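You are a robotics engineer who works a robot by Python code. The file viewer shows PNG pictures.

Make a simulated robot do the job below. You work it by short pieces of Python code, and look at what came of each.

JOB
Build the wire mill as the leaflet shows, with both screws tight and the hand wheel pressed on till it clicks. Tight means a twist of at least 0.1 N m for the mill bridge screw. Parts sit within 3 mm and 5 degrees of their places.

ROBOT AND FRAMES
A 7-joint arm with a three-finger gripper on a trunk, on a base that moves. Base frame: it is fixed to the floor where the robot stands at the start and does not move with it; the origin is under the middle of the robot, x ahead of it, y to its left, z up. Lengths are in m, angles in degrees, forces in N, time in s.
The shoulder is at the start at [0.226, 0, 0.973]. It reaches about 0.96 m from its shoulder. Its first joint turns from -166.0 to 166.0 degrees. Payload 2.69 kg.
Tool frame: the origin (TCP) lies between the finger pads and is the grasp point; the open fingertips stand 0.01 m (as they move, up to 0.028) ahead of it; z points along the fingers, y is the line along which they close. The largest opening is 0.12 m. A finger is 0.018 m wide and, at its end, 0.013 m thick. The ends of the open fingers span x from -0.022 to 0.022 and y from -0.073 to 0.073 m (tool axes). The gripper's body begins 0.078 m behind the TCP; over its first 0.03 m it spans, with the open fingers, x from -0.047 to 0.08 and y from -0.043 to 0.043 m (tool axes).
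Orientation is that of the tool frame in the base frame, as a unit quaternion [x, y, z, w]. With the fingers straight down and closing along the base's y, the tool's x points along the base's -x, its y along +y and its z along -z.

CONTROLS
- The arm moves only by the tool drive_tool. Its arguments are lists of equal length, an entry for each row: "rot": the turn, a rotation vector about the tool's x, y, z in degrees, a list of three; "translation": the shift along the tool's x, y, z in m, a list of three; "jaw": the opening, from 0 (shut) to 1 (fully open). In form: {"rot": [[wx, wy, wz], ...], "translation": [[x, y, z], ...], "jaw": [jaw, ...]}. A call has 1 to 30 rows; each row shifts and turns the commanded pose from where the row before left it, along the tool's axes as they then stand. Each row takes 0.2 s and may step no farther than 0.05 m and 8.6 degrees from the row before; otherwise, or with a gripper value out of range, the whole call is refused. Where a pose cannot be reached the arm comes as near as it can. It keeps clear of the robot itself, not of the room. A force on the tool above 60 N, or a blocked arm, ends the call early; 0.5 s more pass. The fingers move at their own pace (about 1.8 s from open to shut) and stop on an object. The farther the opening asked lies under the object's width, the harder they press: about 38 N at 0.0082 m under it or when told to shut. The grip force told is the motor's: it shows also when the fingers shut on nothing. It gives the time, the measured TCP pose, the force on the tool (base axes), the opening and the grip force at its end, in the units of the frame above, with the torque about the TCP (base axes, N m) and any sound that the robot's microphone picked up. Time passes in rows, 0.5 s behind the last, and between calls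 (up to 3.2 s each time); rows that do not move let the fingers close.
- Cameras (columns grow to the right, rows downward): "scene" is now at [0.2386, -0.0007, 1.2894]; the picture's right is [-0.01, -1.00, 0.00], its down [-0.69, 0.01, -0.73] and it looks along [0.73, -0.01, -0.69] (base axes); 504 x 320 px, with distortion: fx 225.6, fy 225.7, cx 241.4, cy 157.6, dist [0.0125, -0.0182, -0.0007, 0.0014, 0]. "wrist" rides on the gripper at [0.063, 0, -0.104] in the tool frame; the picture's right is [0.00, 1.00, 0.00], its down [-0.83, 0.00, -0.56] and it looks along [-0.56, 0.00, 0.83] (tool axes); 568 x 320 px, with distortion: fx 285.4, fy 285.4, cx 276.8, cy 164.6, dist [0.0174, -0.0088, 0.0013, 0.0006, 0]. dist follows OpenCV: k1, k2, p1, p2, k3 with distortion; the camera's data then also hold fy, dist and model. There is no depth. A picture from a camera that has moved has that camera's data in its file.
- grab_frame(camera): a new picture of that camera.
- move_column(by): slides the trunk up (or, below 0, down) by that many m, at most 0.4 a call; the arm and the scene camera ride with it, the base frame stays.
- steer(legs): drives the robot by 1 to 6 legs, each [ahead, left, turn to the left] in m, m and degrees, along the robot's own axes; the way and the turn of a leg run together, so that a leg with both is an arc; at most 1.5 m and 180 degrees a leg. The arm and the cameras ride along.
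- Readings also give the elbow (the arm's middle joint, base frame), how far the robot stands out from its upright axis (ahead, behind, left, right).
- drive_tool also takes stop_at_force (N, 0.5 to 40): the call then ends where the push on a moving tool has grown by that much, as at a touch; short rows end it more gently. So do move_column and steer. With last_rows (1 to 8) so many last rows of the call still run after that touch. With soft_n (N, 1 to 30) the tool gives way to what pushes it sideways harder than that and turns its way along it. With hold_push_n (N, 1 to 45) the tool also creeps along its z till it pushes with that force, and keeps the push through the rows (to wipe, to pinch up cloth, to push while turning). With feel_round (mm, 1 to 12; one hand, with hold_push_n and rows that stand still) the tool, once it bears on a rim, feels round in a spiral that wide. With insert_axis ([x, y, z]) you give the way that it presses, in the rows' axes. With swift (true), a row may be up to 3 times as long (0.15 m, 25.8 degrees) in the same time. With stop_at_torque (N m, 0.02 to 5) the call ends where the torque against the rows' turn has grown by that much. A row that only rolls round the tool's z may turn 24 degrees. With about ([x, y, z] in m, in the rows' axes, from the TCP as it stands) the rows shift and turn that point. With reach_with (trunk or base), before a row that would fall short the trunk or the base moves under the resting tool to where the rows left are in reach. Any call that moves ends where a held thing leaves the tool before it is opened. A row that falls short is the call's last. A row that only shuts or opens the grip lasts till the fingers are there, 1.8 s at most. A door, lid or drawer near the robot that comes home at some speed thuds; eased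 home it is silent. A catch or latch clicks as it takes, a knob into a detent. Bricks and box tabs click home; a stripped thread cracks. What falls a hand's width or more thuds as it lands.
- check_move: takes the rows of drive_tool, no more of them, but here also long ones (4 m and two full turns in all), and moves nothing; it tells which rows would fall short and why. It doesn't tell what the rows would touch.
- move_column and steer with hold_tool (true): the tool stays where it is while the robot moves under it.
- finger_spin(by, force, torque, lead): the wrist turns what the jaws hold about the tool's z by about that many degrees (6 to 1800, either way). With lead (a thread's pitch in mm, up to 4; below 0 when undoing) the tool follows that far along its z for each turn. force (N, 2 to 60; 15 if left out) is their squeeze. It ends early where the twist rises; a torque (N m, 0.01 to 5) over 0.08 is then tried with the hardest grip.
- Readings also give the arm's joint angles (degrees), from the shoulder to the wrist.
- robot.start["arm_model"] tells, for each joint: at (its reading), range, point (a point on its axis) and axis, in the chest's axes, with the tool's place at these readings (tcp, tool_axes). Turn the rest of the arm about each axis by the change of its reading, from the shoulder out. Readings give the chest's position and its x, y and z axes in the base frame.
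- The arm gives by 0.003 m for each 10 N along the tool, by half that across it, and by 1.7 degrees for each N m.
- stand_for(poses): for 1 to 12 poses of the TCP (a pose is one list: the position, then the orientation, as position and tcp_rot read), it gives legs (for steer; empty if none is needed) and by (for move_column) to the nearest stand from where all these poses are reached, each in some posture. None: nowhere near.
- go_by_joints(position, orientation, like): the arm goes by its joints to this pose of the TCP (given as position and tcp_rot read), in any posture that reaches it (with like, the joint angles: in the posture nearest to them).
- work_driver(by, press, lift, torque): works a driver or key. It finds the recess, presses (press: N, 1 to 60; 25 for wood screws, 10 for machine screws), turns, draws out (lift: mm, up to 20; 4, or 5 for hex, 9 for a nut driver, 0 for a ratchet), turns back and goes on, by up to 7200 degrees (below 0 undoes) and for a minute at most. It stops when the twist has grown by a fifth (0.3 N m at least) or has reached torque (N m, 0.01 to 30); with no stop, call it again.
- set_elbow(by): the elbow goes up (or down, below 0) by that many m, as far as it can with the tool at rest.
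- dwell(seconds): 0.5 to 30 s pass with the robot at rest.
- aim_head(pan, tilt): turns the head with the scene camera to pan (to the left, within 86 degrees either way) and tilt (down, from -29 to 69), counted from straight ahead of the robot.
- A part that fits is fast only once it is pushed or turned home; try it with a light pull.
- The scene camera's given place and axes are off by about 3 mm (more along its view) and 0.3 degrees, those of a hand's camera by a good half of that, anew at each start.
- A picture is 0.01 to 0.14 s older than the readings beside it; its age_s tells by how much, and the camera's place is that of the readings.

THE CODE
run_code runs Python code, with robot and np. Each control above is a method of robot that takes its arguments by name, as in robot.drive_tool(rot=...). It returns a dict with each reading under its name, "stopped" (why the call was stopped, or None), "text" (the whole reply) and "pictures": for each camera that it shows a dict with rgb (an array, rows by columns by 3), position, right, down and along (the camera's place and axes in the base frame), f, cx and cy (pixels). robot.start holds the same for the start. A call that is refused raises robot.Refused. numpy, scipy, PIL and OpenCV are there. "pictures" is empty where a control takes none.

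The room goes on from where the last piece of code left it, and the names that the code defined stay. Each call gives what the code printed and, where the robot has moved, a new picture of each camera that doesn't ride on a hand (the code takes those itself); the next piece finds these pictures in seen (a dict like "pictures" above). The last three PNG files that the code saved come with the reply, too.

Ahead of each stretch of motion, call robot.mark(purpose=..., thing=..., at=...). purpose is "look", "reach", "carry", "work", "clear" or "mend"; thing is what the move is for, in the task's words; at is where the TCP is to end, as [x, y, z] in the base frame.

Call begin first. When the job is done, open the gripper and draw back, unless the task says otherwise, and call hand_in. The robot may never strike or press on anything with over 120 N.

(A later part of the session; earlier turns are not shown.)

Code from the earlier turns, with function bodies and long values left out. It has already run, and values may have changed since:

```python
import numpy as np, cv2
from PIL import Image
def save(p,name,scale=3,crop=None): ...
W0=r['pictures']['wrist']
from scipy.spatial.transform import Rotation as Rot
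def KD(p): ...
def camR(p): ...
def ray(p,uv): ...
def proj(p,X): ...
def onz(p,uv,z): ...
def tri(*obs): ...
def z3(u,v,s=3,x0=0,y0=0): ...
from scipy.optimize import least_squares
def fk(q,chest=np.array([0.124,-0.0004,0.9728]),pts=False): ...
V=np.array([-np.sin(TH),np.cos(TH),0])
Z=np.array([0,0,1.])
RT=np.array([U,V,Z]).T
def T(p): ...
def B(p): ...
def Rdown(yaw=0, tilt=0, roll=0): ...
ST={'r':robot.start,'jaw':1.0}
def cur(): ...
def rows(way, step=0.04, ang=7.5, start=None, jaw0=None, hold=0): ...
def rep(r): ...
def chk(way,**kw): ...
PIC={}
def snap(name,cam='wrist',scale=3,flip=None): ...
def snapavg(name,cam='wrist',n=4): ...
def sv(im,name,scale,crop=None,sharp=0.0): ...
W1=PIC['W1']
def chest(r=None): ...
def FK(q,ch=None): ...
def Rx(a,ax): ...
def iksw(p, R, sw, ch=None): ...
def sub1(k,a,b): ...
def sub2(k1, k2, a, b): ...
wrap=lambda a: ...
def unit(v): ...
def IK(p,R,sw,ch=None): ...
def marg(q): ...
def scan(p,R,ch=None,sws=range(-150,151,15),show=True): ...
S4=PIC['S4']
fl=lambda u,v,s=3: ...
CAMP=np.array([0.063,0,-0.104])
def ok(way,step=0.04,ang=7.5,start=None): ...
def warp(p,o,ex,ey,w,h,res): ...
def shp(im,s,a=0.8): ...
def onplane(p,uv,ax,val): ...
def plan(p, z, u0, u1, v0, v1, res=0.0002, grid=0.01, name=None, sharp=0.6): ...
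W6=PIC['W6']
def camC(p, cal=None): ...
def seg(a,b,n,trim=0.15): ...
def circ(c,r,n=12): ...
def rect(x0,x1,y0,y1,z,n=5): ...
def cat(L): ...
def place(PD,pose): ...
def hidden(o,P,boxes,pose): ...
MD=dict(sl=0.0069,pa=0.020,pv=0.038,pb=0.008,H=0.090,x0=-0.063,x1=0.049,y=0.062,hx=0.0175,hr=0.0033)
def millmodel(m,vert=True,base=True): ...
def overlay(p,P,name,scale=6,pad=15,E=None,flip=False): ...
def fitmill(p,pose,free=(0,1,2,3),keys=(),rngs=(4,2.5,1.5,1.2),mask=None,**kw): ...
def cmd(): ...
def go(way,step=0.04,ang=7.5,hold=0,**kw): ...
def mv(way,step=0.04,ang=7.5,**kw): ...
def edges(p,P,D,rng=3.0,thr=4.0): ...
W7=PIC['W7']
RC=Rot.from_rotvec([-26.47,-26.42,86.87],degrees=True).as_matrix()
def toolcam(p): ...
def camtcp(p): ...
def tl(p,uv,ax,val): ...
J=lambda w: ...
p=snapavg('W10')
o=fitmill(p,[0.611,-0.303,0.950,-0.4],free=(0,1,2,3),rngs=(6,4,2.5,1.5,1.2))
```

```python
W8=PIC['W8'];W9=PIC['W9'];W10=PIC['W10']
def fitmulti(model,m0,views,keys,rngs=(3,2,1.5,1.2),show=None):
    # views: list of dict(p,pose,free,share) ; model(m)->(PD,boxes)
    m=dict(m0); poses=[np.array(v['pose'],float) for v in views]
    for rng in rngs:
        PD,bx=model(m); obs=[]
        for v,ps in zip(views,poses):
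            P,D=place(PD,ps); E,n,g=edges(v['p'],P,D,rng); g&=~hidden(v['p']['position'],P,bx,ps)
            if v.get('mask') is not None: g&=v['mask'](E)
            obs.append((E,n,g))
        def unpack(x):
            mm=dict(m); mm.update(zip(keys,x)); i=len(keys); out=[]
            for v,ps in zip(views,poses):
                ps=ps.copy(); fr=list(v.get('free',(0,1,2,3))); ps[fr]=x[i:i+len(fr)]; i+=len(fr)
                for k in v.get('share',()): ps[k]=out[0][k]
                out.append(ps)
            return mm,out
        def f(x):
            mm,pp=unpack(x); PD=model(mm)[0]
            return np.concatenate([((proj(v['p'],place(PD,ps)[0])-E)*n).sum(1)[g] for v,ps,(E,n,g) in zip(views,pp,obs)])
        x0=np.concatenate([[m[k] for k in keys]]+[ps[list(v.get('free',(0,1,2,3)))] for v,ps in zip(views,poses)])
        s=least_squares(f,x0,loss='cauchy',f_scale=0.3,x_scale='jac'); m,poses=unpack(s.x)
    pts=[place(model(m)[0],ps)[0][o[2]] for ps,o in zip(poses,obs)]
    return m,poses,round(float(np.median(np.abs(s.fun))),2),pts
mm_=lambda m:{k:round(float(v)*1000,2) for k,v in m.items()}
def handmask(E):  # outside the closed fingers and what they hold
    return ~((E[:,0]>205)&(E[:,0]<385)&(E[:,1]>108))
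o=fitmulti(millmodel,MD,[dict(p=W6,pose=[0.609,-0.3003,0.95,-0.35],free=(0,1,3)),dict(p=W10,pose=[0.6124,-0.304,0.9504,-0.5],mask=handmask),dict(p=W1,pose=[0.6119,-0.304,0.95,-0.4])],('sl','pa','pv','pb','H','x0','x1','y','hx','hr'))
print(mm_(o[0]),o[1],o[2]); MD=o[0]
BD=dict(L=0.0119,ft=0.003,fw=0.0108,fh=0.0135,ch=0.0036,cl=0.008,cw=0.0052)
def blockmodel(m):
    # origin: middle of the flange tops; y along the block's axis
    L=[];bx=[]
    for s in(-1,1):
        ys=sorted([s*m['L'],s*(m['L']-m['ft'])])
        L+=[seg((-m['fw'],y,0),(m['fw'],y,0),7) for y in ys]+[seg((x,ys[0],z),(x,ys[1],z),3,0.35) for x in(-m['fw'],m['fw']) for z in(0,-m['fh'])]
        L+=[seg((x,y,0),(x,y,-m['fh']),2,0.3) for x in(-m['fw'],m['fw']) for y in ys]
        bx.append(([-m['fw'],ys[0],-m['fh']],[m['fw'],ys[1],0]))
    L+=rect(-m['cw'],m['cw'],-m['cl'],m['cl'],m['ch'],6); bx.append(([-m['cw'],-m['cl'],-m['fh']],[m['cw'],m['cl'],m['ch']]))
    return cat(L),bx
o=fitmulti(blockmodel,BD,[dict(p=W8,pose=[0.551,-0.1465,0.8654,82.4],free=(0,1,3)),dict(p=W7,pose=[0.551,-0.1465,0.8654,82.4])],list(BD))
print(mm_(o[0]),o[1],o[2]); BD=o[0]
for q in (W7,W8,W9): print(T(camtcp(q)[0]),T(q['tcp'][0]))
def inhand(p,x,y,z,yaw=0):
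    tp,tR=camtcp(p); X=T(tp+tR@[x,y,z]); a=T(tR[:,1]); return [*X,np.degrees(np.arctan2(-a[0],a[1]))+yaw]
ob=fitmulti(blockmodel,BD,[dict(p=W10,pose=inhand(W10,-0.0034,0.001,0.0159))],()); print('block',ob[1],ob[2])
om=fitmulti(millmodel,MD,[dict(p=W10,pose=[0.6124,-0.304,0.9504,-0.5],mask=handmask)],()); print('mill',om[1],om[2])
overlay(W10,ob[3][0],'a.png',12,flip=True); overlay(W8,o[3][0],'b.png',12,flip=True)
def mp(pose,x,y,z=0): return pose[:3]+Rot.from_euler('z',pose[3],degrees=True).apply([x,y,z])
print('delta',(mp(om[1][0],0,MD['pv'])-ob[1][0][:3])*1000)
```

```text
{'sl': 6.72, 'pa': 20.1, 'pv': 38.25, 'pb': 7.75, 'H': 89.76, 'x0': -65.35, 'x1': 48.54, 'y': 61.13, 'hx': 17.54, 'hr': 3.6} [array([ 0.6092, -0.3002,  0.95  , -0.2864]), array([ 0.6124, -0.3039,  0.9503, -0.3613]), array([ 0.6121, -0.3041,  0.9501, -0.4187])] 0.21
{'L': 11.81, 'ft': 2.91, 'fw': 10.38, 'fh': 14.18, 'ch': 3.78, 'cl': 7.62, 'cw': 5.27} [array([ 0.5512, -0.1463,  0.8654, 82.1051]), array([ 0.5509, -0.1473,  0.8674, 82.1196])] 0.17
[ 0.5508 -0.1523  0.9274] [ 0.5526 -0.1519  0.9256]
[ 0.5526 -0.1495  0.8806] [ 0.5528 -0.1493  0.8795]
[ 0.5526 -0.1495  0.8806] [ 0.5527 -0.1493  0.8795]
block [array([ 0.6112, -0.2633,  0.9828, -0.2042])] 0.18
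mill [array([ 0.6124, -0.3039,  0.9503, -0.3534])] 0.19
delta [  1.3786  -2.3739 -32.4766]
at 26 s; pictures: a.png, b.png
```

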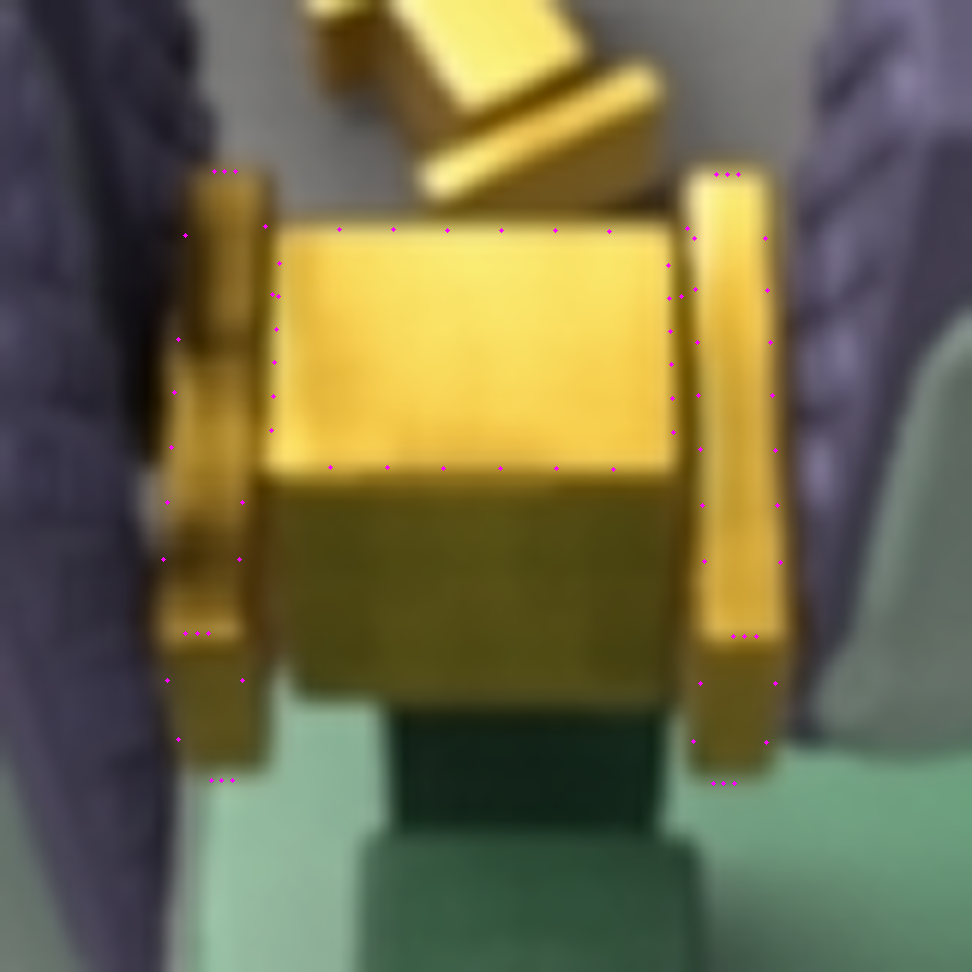

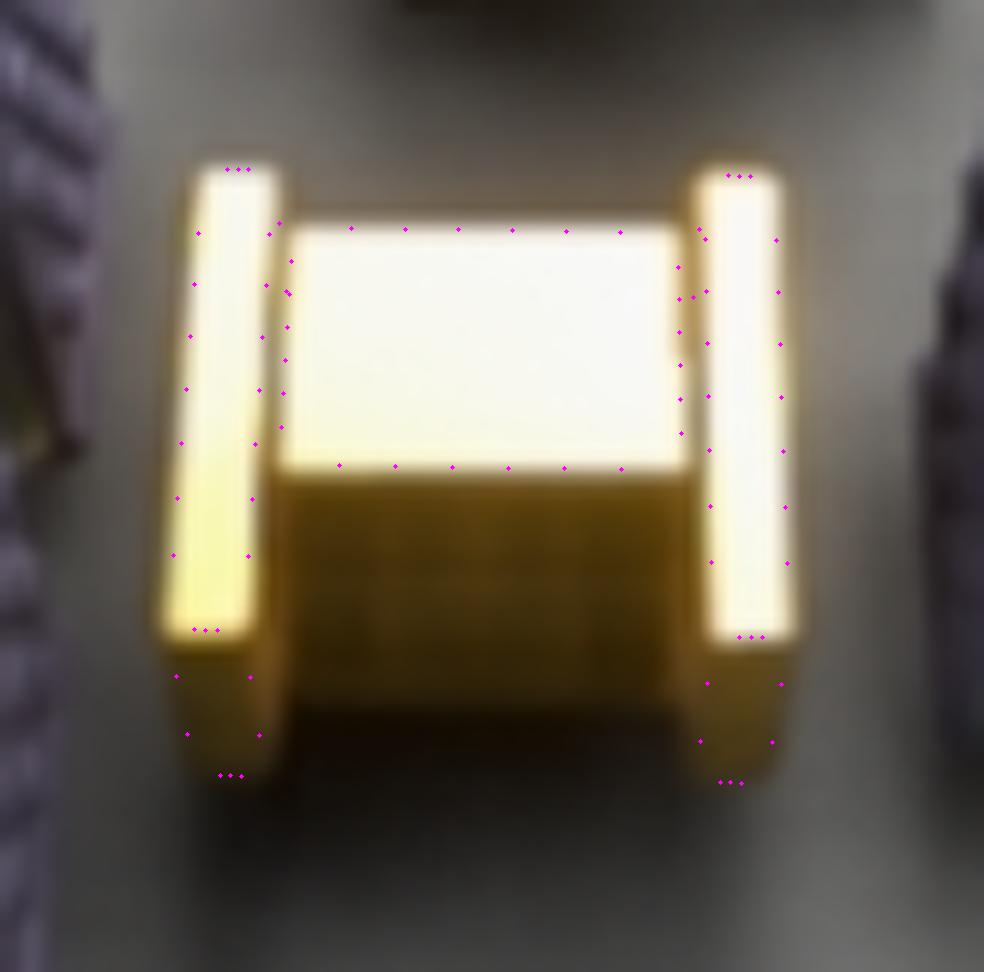

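```python
def rel(du=0,dv=0,dz=0): return cmd()[0]+B([du,dv,dz])
mv([(rel(0.0013,-0.0024,-0.008),None,None,0.005),(rel(0.0013,-0.0024,-0.106),None,None,0.01)],stop_at_force=7)
p=snapavg('W11'); sv(p['rgb'][::-1,::-1],'a.png',4,(120,20,520,320),0.5)
```

```text
t 31.6 stopped: stopped in row 12: the force on the tool changed by as much as was asked; the commanded pose now lies on the row's line, as far along as the tool got | T [ 0.6101 -0.266   0.8961] | F(T) [-1.6 -0.2  0.9] tq [-0.    0.02  0.02] | w 0.0253 gf 26.9 | q [-79.6, 97.6, 75.3, 133.6, 74.2, 95.2, 124.2]
   > joints allow a turn about the tool's z of: [50.0, -120.0]
   > stopped in row 12: the force on the tool changed by as much as was asked; the commanded pose now lies on the row's line, as far along as the tool got
   err mm(T) [-1.2 -0.6  4.1] deg(T) [-0.11  0.02  0.36] rows 12
   (cmd reset to measured)
at 32 s; pictures: scene, a.png
```

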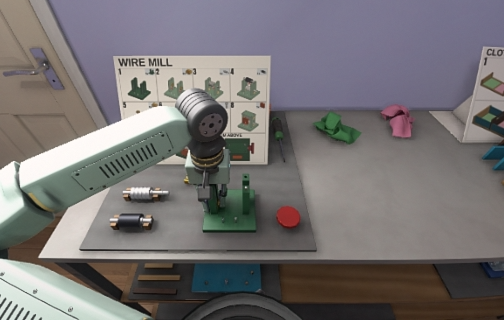

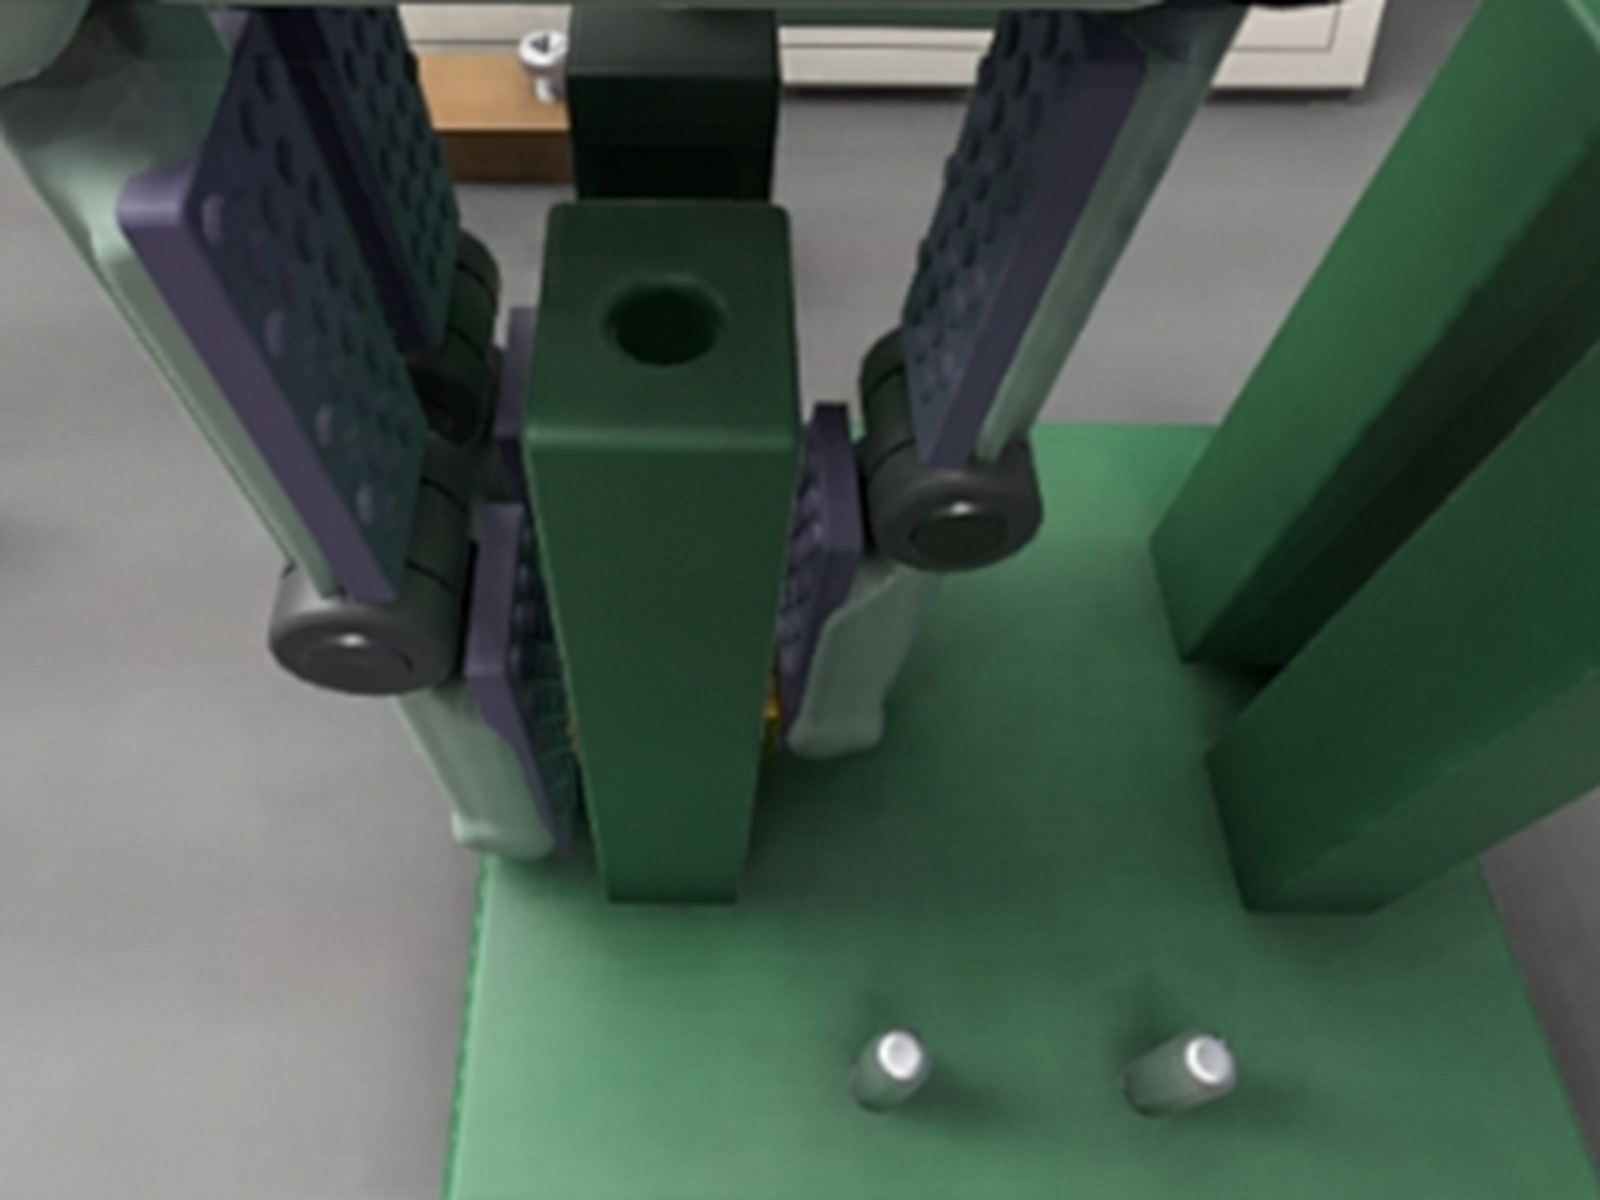

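```python
W11=PIC['W11']
om=fitmulti(millmodel,MD,[dict(p=W11,pose=[0.6124,-0.304,0.9504,-0.35])],(),rngs=(6,4,2.5,1.5,1.2)); print('mill',om[1],om[2]); print(T(camtcp(W11)[0]))
b=inhand(W11,-0.0027,0.0012,0.0148); print(b, 'bottom above base',b[2]-0.018-(om[1][0][2]-MD['H']))
overlay(W11,om[3][0],'a.png',4,flip=True)
s=snapavg('S6','scene'); sv(s,'b.png',12,(180,170,290,245),0.6)
```

```text
mill [array([ 0.6119, -0.3044,  0.9495, -0.5233])] 0.45
[ 0.6083 -0.2674  0.8956]
[np.float64(0.6110409432099586), np.float64(-0.2662262651391971), np.float64(0.8807738766805937), np.float64(-0.041960668024283436)] bottom above base 0.0030479487346347645
at 32 s; pictures: a.png, b.png
```

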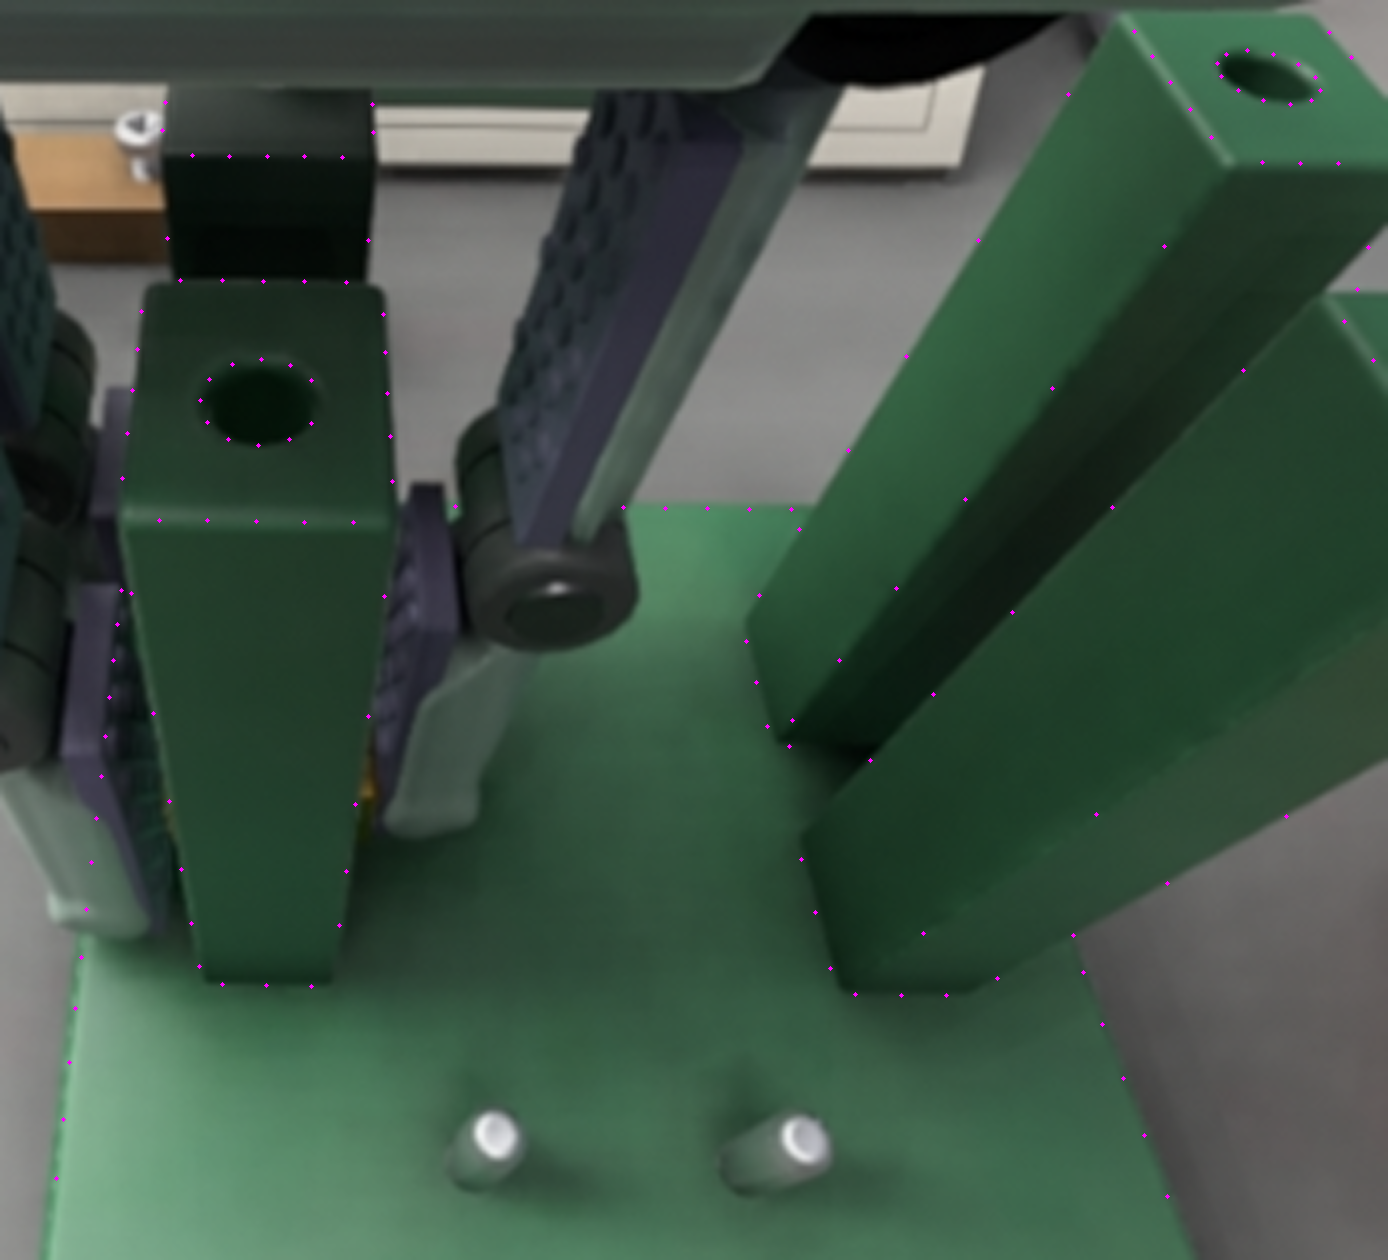

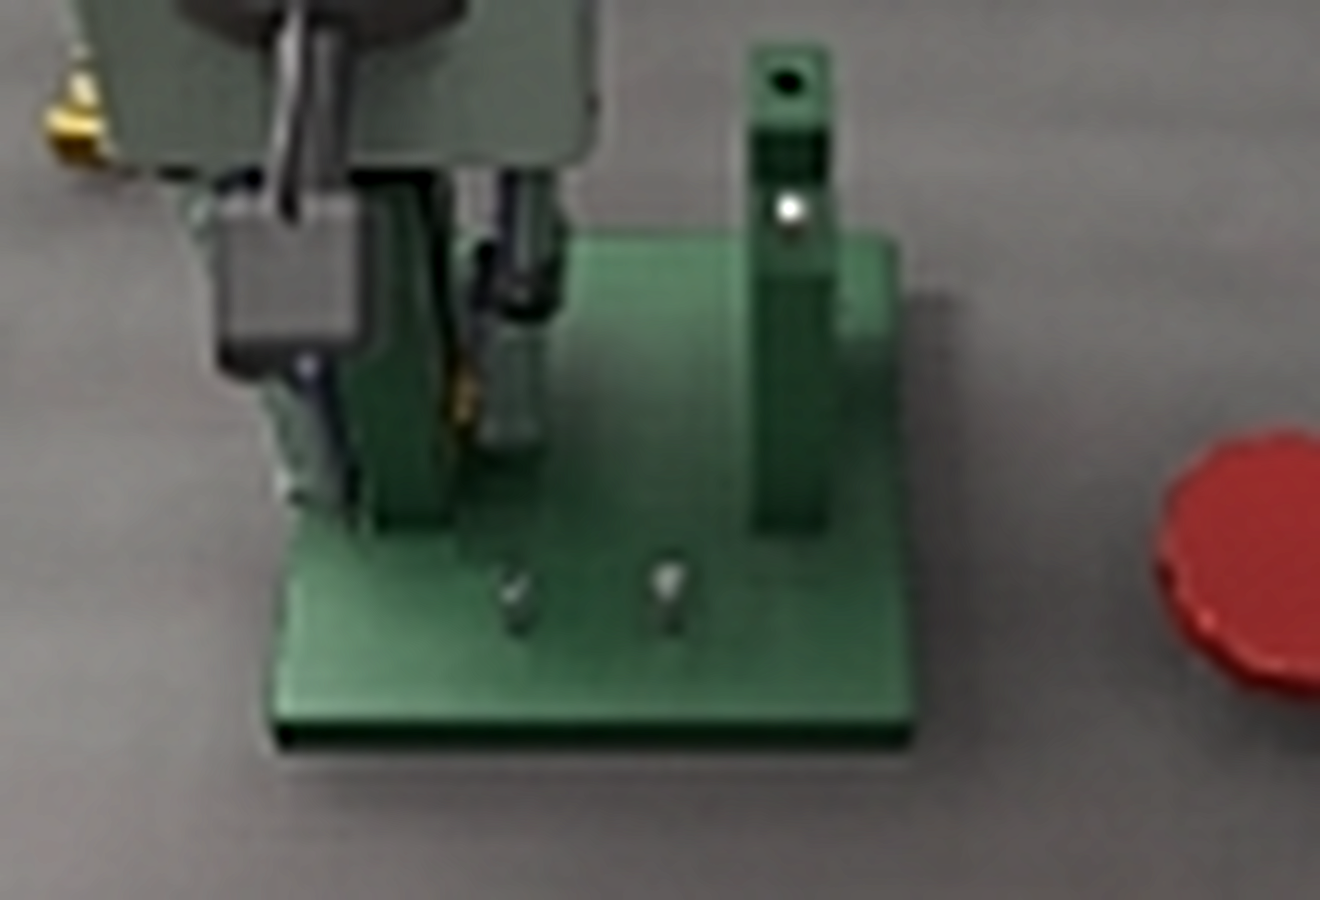

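```python
def fixcmd(p0,R0):
    # after a stop the command lies on the row's line: keep x,y and the turn, take z from the reading
    p=np.array(p0,float).copy(); p[2]=cur()[0][2]; ST['cmd']=(p,R0)
fixcmd(B([0.6113,-0.2654,0]),Rdown(-0.4))
c0=cmd()
go([(rel(0,0,-0.006),None,None,0.001)],stop_at_force=5)
fixcmd(*c0)
```

```text
t 32.7 stopped: stopped in row 3: the force on the tool changed by as much as was asked; the commanded pose now lies on the row's line, as far along as the tool got | T [ 0.6102 -0.266   0.8961] | F(T) [-2.4 -0.6 -0.7] tq [-0.01  0.03  0.  ] | w 0.0253 gf 27.6 | q [-79.5, 97.6, 75.3, 133.4, 74.2, 95.3, 124.2]
   > joints allow a turn about the tool's z of: [50.0, -120.0]
   > stopped in row 3: the force on the tool changed by as much as was asked; the commanded pose now lies on the row's line, as far along as the tool got
   err mm(T) [-1.1 -0.6  6. ] deg(T) [-0.09  0.13  0.36] rows 6
   (cmd reset to measured)
at 33 s; pictures: scene
```

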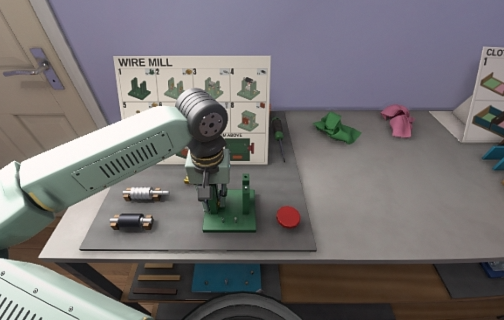

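```python
def side(p,uplane,v0,v1,z0,z1,res=0.0001):
    im=np.ascontiguousarray(warp(p,B([uplane,v1,z1]),-V,-Z,v1-v0,z1-z0,res))
    for z in np.arange(np.ceil(z0/0.005)*0.005,z1,0.005):
        y=int(round((z1-z)/res-.5)); cv2.line(im,(0,y),(40,y),(255,0,0),1); cv2.putText(im,'%.0f'%(z*1000),(42,y+4),0,0.38,(255,0,0),1)
    return im
S6=PIC['S6']
ims=[side(W0,0.5470,-0.38,-0.23,0.835,0.87),side(S4,0.5470,-0.38,-0.23,0.835,0.87),side(S6,0.547,-0.38,-0.23,0.835,0.87)]
Image.fromarray(np.vstack(ims)).save('a.png')
# block in hand, near face of the core, from W10
bp=ob[1][0]; im=side(W10,bp[0]-0.0053,bp[1]-0.02,bp[1]+0.02,bp[2]-0.03,bp[2]+0.01,0.00005); im2=side(W10,bp[0]-0.0104,bp[1]-0.02,bp[1]+0.02,bp[2]-0.03,bp[2]+0.01,0.00005)
Image.fromarray(np.hstack([im,im2])).save('b.png'); print(bp)
```

```text
[ 0.6112 -0.2633  0.9828 -0.2042]
at 33 s; pictures: a.png, b.png
```

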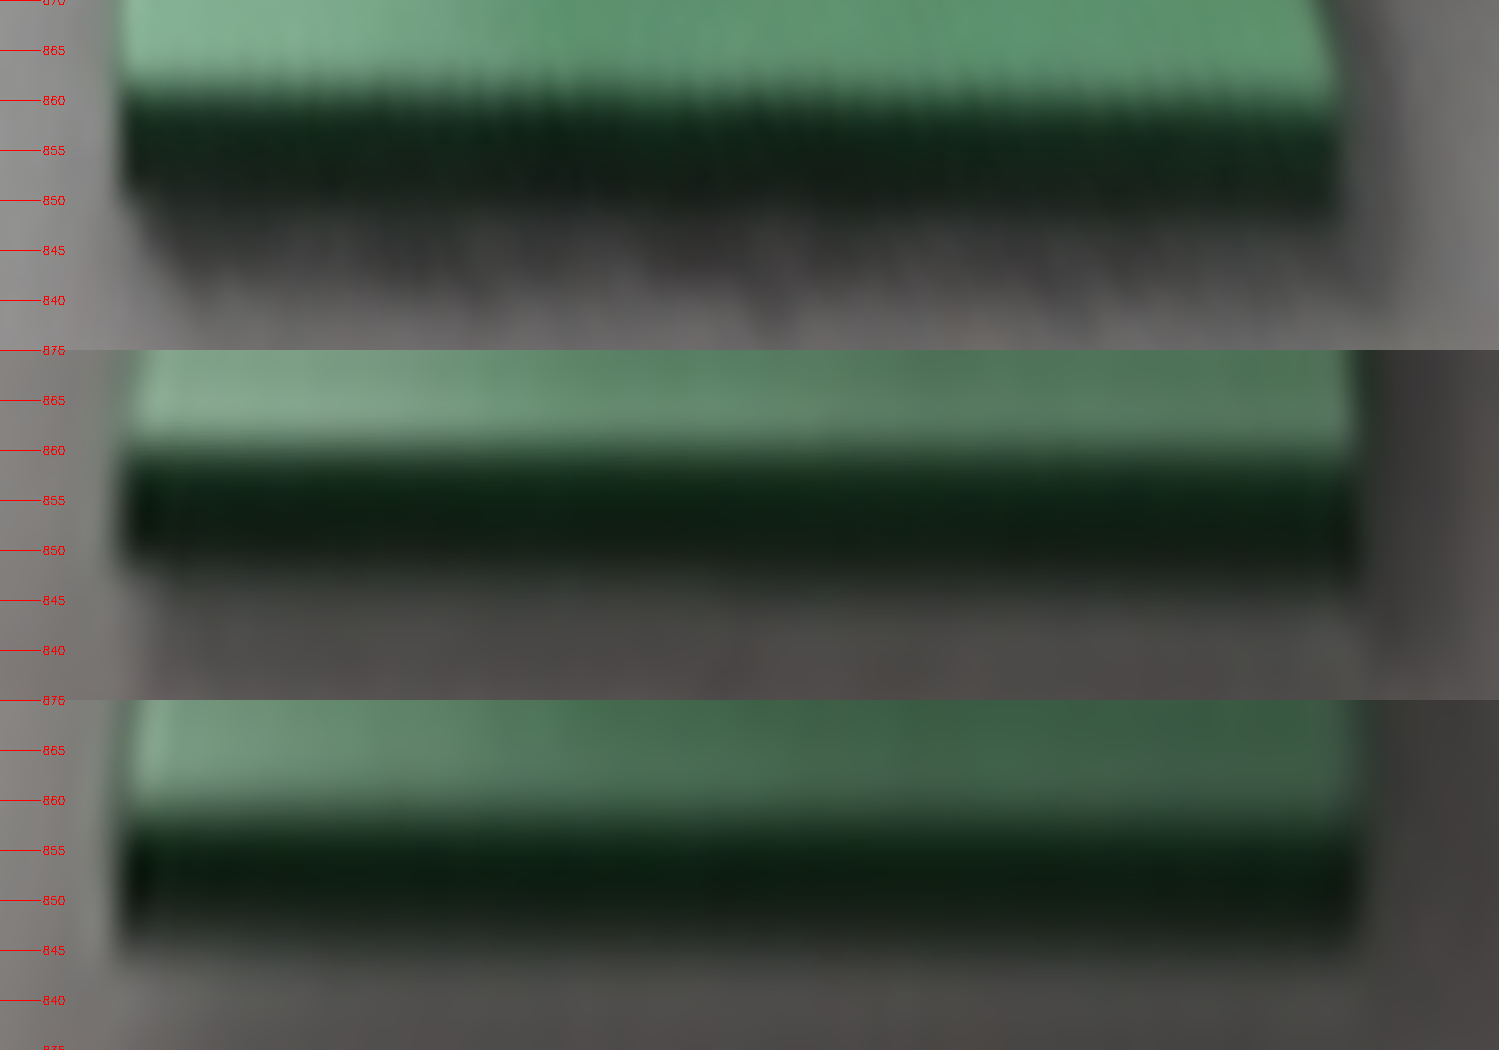

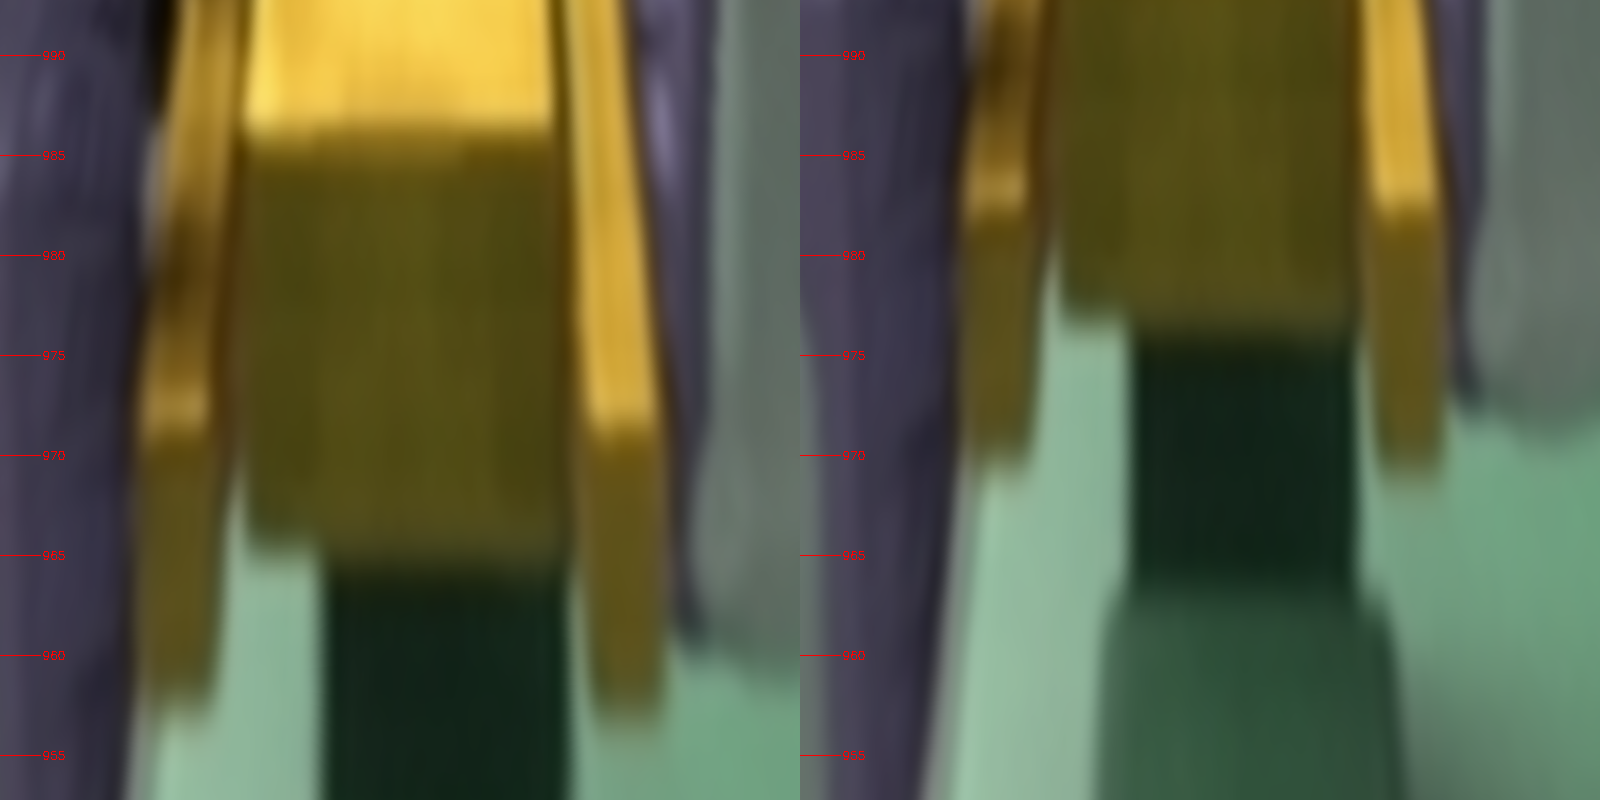

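```python
MAT=0.8465
oB=fitmulti(blockmodel,BD,[dict(p=W6,pose=[0.698,-0.185,0.8645,82],free=(0,1,3)),dict(p=W1,pose=[0.700,-0.187,0.8645,82],free=(0,1,3))],(),rngs=(4,3,2,1.5)); print(oB[1],oB[2])
oC=fitmulti(blockmodel,BD,[dict(p=W6,pose=[0.707,-0.259,0.8645,120],free=(0,1,3)),dict(p=W10,pose=[0.710,-0.262,0.8645,120],free=(0,1,3))],(),rngs=(4,3,2,1.5)); print(oC[1],oC[2])
robot.mark(purpose='clear',thing='first bearing block',at=list(B([0.611,-0.265,0.995])))
go([(None,None,J(0.036))])
mv([(rel(0,0,0.10),None,None,0.035)])
robot.mark(purpose='reach',thing='second brass bearing block',at=list(B([0.70,-0.187,0.88])))
mv([(B([0.675,-0.21,0.995]),Rdown(55),None),(B([0.701,-0.187,0.92]),Rdown(82),J(0.034))],ang=8)
p=snapavg('W12'); sv(p['rgb'][::-1,::-1],'a.png',3)
o=fitmulti(blockmodel,BD,[dict(p=p,pose=[0.698,-0.185,0.8645,82],free=(0,1,3))],(),rngs=(5,3,2,1.5)); print(o[1],o[2]); overlay(p,o[3][0],'b.png',10,flip=True); print(T(camtcp(p)[0]))
```

```text
[array([ 0.6982, -0.1843,  0.8645, 80.8913]), array([ 0.7006, -0.1864,  0.8645, 79.8601])] 0.14
[array([  0.7076,  -0.2602,   0.8645, 119.5517]), array([  0.7106,  -0.2627,   0.8645, 118.8966])] 0.24
t 33.8 stopped: None | T [ 0.6112 -0.2662  0.8976] | F(T) [-0.6  0.  -0.1] tq [0.02 0.   0.01] | w 0.0365 gf 0.0 | q [-79.4, 97.6, 75.3, 133.3, 74.2, 95.3, 124.3]
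   > mean force: [-0.53, 0.03, 0.07]
   > joints allow a turn about the tool's z of: [50.0, -120.0]
   err mm(T) [-0.1 -0.8  1.5] deg(T) [-0.09  0.13  0.36] rows 1
t 34.9 stopped: None | T [ 0.6106 -0.2643  0.9935] | F(T) [-0.8  0.7  0.2] tq [ 0.03 -0.01 -0.03] | w 0.0365 gf 0.1 | q [-80.4, 107.5, 63.9, 126.0, 60.1, 99.3, 127.7]
   > joints allow a turn about the tool's z of: [50.0, -30.0]
   err mm(T) [-0.7  1.1 -2.6] deg(T) [-0.11  0.02  0.36] rows 3
t 37.6 stopped: None | T [ 0.7001 -0.1866  0.9187] | F(T) [ 0.4 -0.5 -0.1] tq [ 0.03 -0.01  0.02] | w 0.0343 gf 0.1 | q [-78.2, 107.5, 83.2, 112.4, 71.1, 89.4, 62.4]
   > joints allow a turn about the tool's z of: [110.0, -60.0]
   err mm(T) [-0.9  0.4 -1.3] deg(T) [-0.1  -0.06  0.24] rows 11
[array([ 0.697 , -0.1828,  0.8645, 79.7118])] 0.36
[ 0.6993 -0.1866  0.9197]
at 38 s; pictures: scene, a.png, b.png
```

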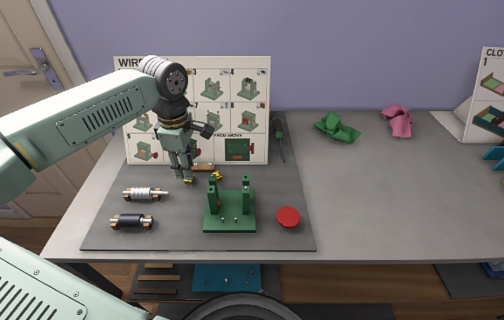

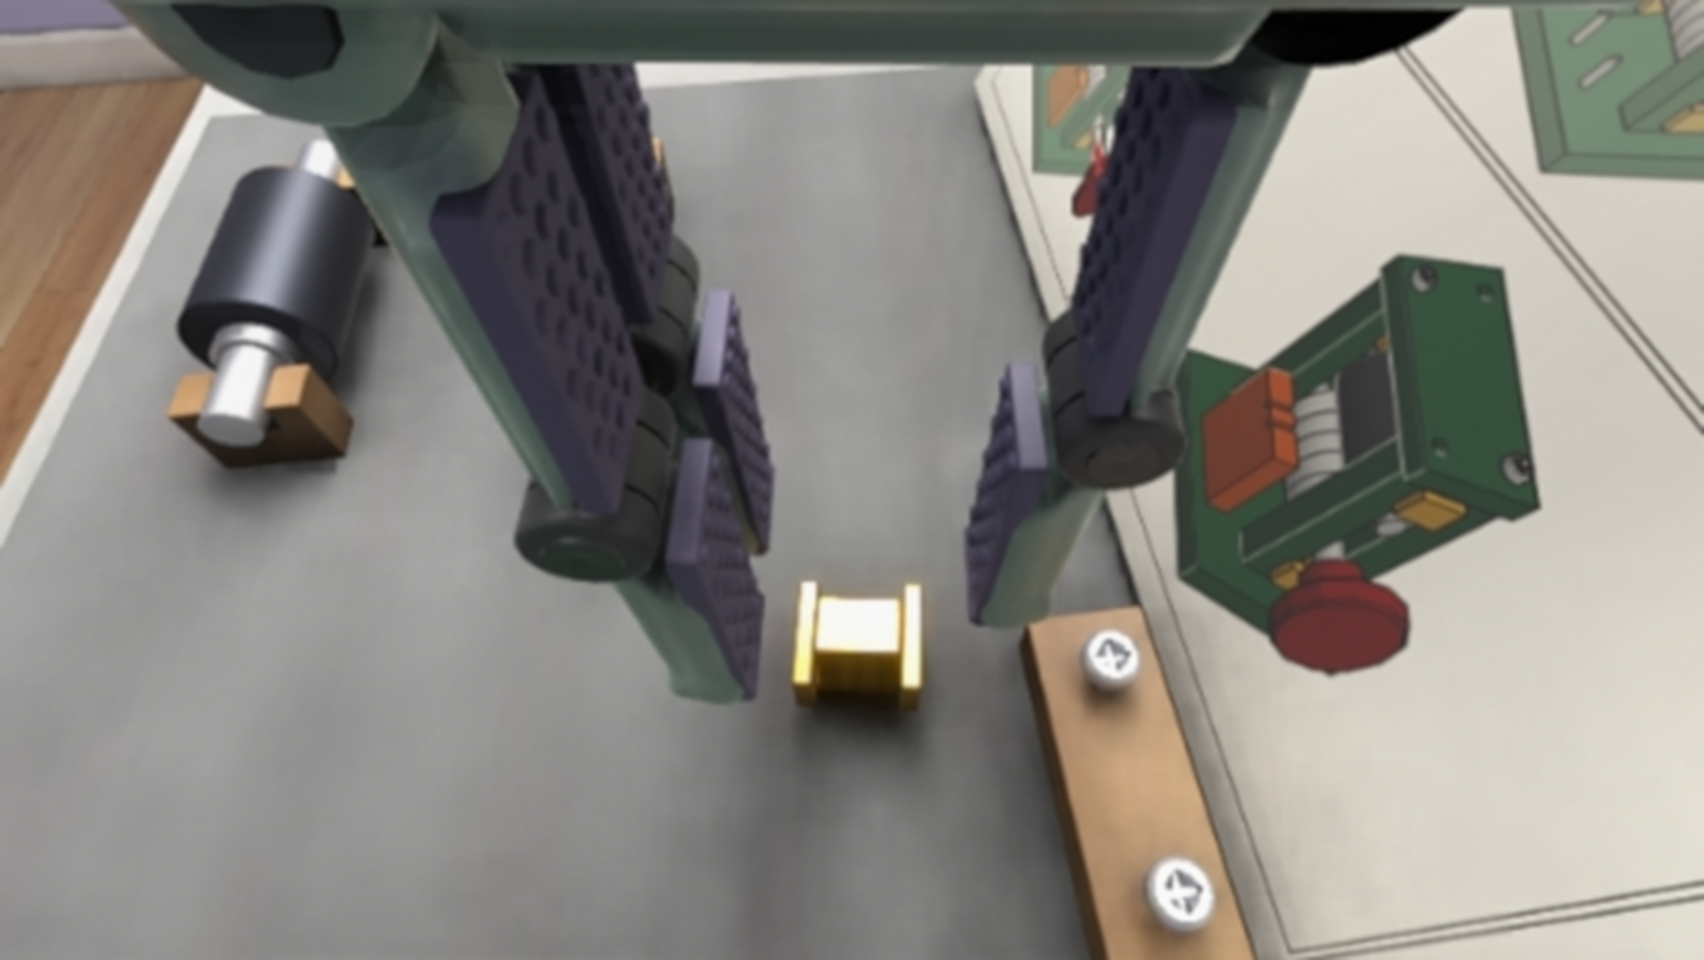

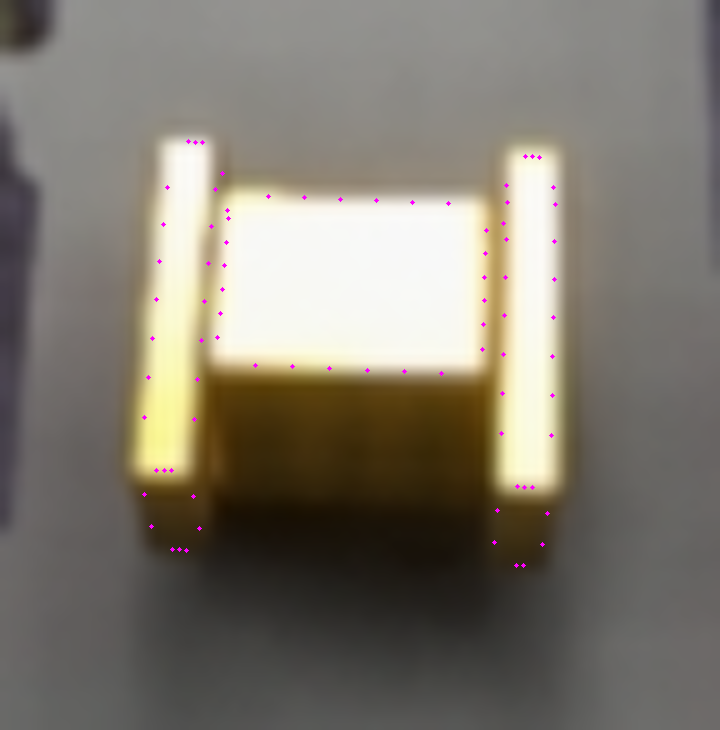

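```python
W12=PIC['W12']
OFF=np.array([-0.0016,0.00115,0])   # the true TCP as the wrist camera sees it
def eye(p):
    tp,tR=camtcp(p); return tp+tR@OFF,tR
def yawof(R): a=T(R[:,1]); return float(np.degrees(np.arctan2(-a[0],a[1])))
o=fitmulti(blockmodel,BD,[dict(p=W12,pose=[0.697,-0.1828,0.866,80])],(),rngs=(3,2,1.5)); print(o[1],o[2])
e,eR=eye(W12); d=o[1][0][:3]-T(e); print(d*1000,o[1][0][3],yawof(eR))
d0=np.array([0.697,-0.1830,0.8655])-T(e); print(d0*1000)
```

```text
[array([ 0.6968, -0.1843,  0.8682, 80.0411])] 0.15
[ -1.541    0.5652 -51.5787] 80.04109691242351 82.15112029323414
[ -1.3683   1.8277 -54.2359]
at 38 s; pictures: none, as the robot has not moved
```

```python
g=rel(-0.0014,0.0013,0); 
mv([(np.r_[g[:2],0.90],Rdown(80.2),J(0.031),0.02),(np.r_[g[:2],0.8815],None,None,0.01)])
go([(None,None,J(0.017))],hold=1)
p=snapavg('W13'); sv(p['rgb'][::-1,::-1],'a.png',5,(190,100,440,300),0.5)
o=fitmulti(blockmodel,BD,[dict(p=p,pose=inhand(p,-0.0016,0.001,0.015))],(),rngs=(4,3,2,1.5)); tp,tR=camtcp(p); print(o[1],o[2],tR.T@(B(o[1][0][:3])-tp))
```

```text
t 38.8 stopped: None | T [ 0.6978 -0.1847  0.8803] | F(T) [ 0.2 -0.4  0.2] tq [ 0.01 -0.06  0.04] | w 0.0305 gf 0.0 | q [-78.3, 104.8, 86.9, 114.3, 75.0, 86.7, 63.4]
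   > joints allow a turn about the tool's z of: [110.0, -100.0]
   err mm(T) [-1.8  1.  -1.2] deg(T) [0.04 0.16 0.25] rows 4
t 40.0 stopped: None | T [ 0.6977 -0.1848  0.8801] | F(T) [-1.  -0.5 -0.3] tq [ 0.01 -0.04  0.01] | w 0.0251 gf 29.6 | q [-78.3, 104.8, 86.9, 114.4, 75.1, 86.7, 63.4]
   > mean force: [0.02, -0.11, -0.08]
   > joints allow a turn about the tool's z of: [110.0, -100.0]
   err mm(T) [-1.9  0.9 -1.4] deg(T) [0.04 0.16 0.25] rows 2
[array([ 0.6973, -0.184 ,  0.8645, 80.552 ])] 0.14 [-0.0009  0.0011  0.0149]
at 40 s; pictures: scene, a.png
```

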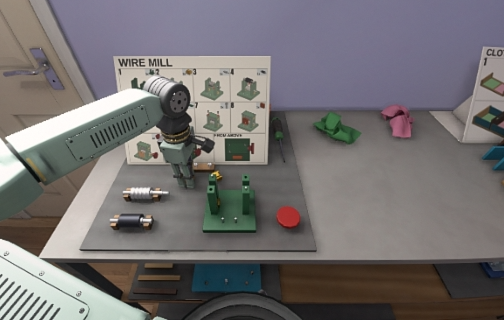

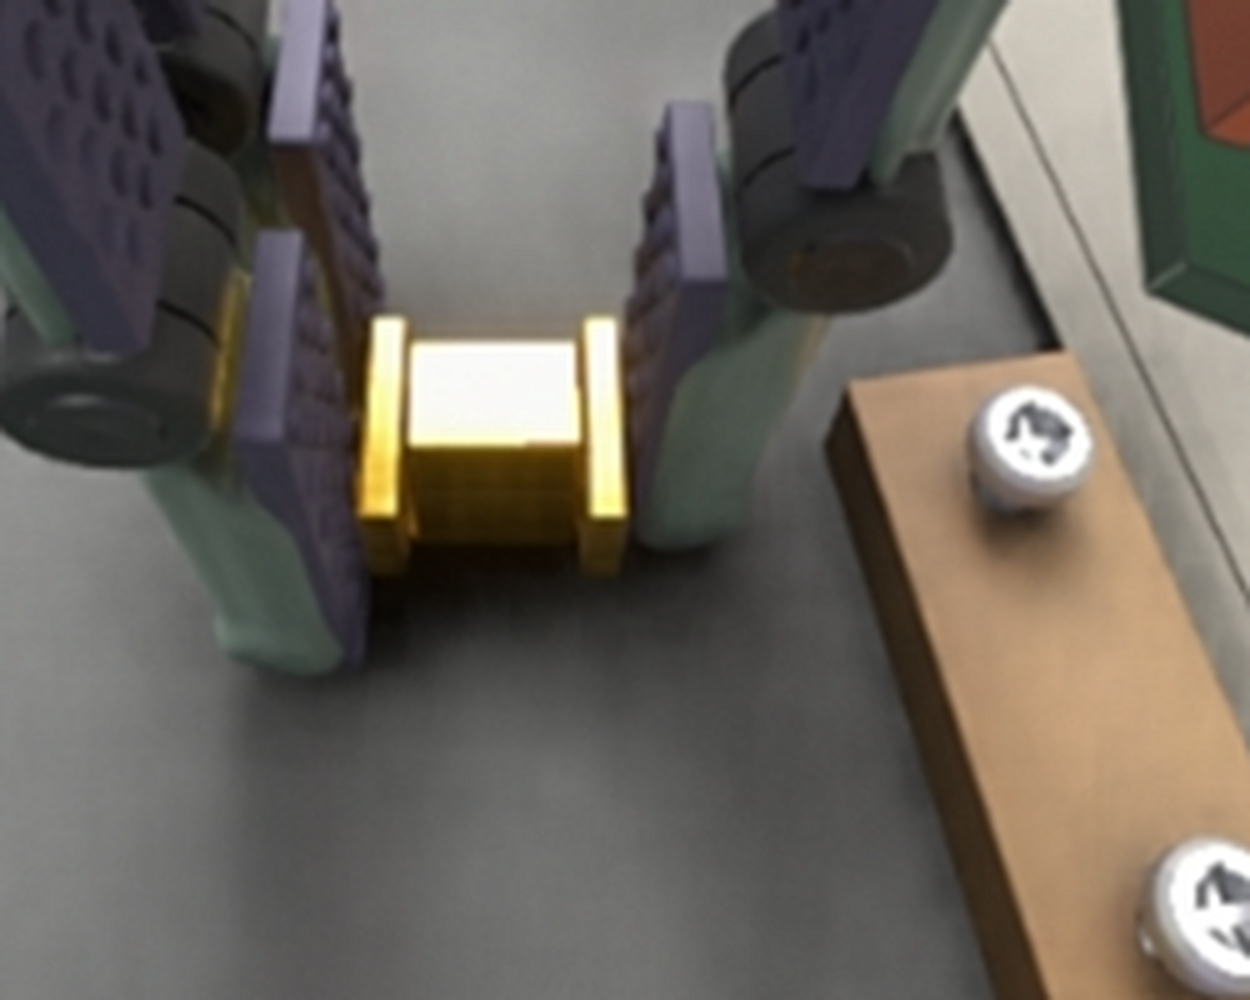

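```python
robot.mark(purpose='carry',thing='second bearing block into the right slot',at=list(B([0.613,-0.342,0.896])))
mv([(rel(0,0,0.04),None,None,0.02),(B([0.68,-0.21,1.0]),Rdown(55),None),(B([0.613,-0.342,0.997]),Rdown(-0.6),None)],ang=8)
MILL=[0.6124,-0.304,0.9503,-0.35]
def slotdelta(p,side_,xh,show=True):
    ob=fitmulti(blockmodel,BD,[dict(p=p,pose=inhand(p,xh,0.0011,0.015))],(),rngs=(4,3,2,1.5))
    om=fitmulti(millmodel,MD,[dict(p=p,pose=MILL,mask=handmask)],(),rngs=(6,4,2.5,1.5,1.2))
    d=mp(om[1][0],0,side_*MD['pv'])-ob[1][0][:3]; tp,tR=camtcp(p)
    print('block',ob[1],ob[2],tR.T@(B(ob[1][0][:3])-tp),'mill',om[1],om[2],'delta',d*1000)
    if show: overlay(p,np.vstack([ob[3][0],om[3][0]]),'a.png',5,flip=True)
    return d
p=snapavg('W14'); d=slotdelta(p,-1,-0.0009)
```

```text
t 43.1 stopped: None | T [ 0.6134 -0.3411  0.9963] | F(T) [ 0.3  0.8 -0.4] tq [0.   0.03 0.01] | w 0.0251 gf 28.9 | q [-66.7, 105.5, 62.7, 126.9, 60.8, 100.9, 113.1]
   > joints allow a turn about the tool's z of: [60.0, -60.0]
   err mm(T) [ 0.4  0.9 -0.7] deg(T) [-0.14 -0.09  0.56] rows 13
block [array([ 0.6131, -0.3396,  0.9826, -0.158 ])] 0.26 [-0.0004  0.0014  0.0141] mill [array([ 0.6136, -0.3018,  0.9504, -0.3809])] 0.32 delta [  0.2209  -0.4937 -32.2616]
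at 43 s; pictures: scene, a.png
```

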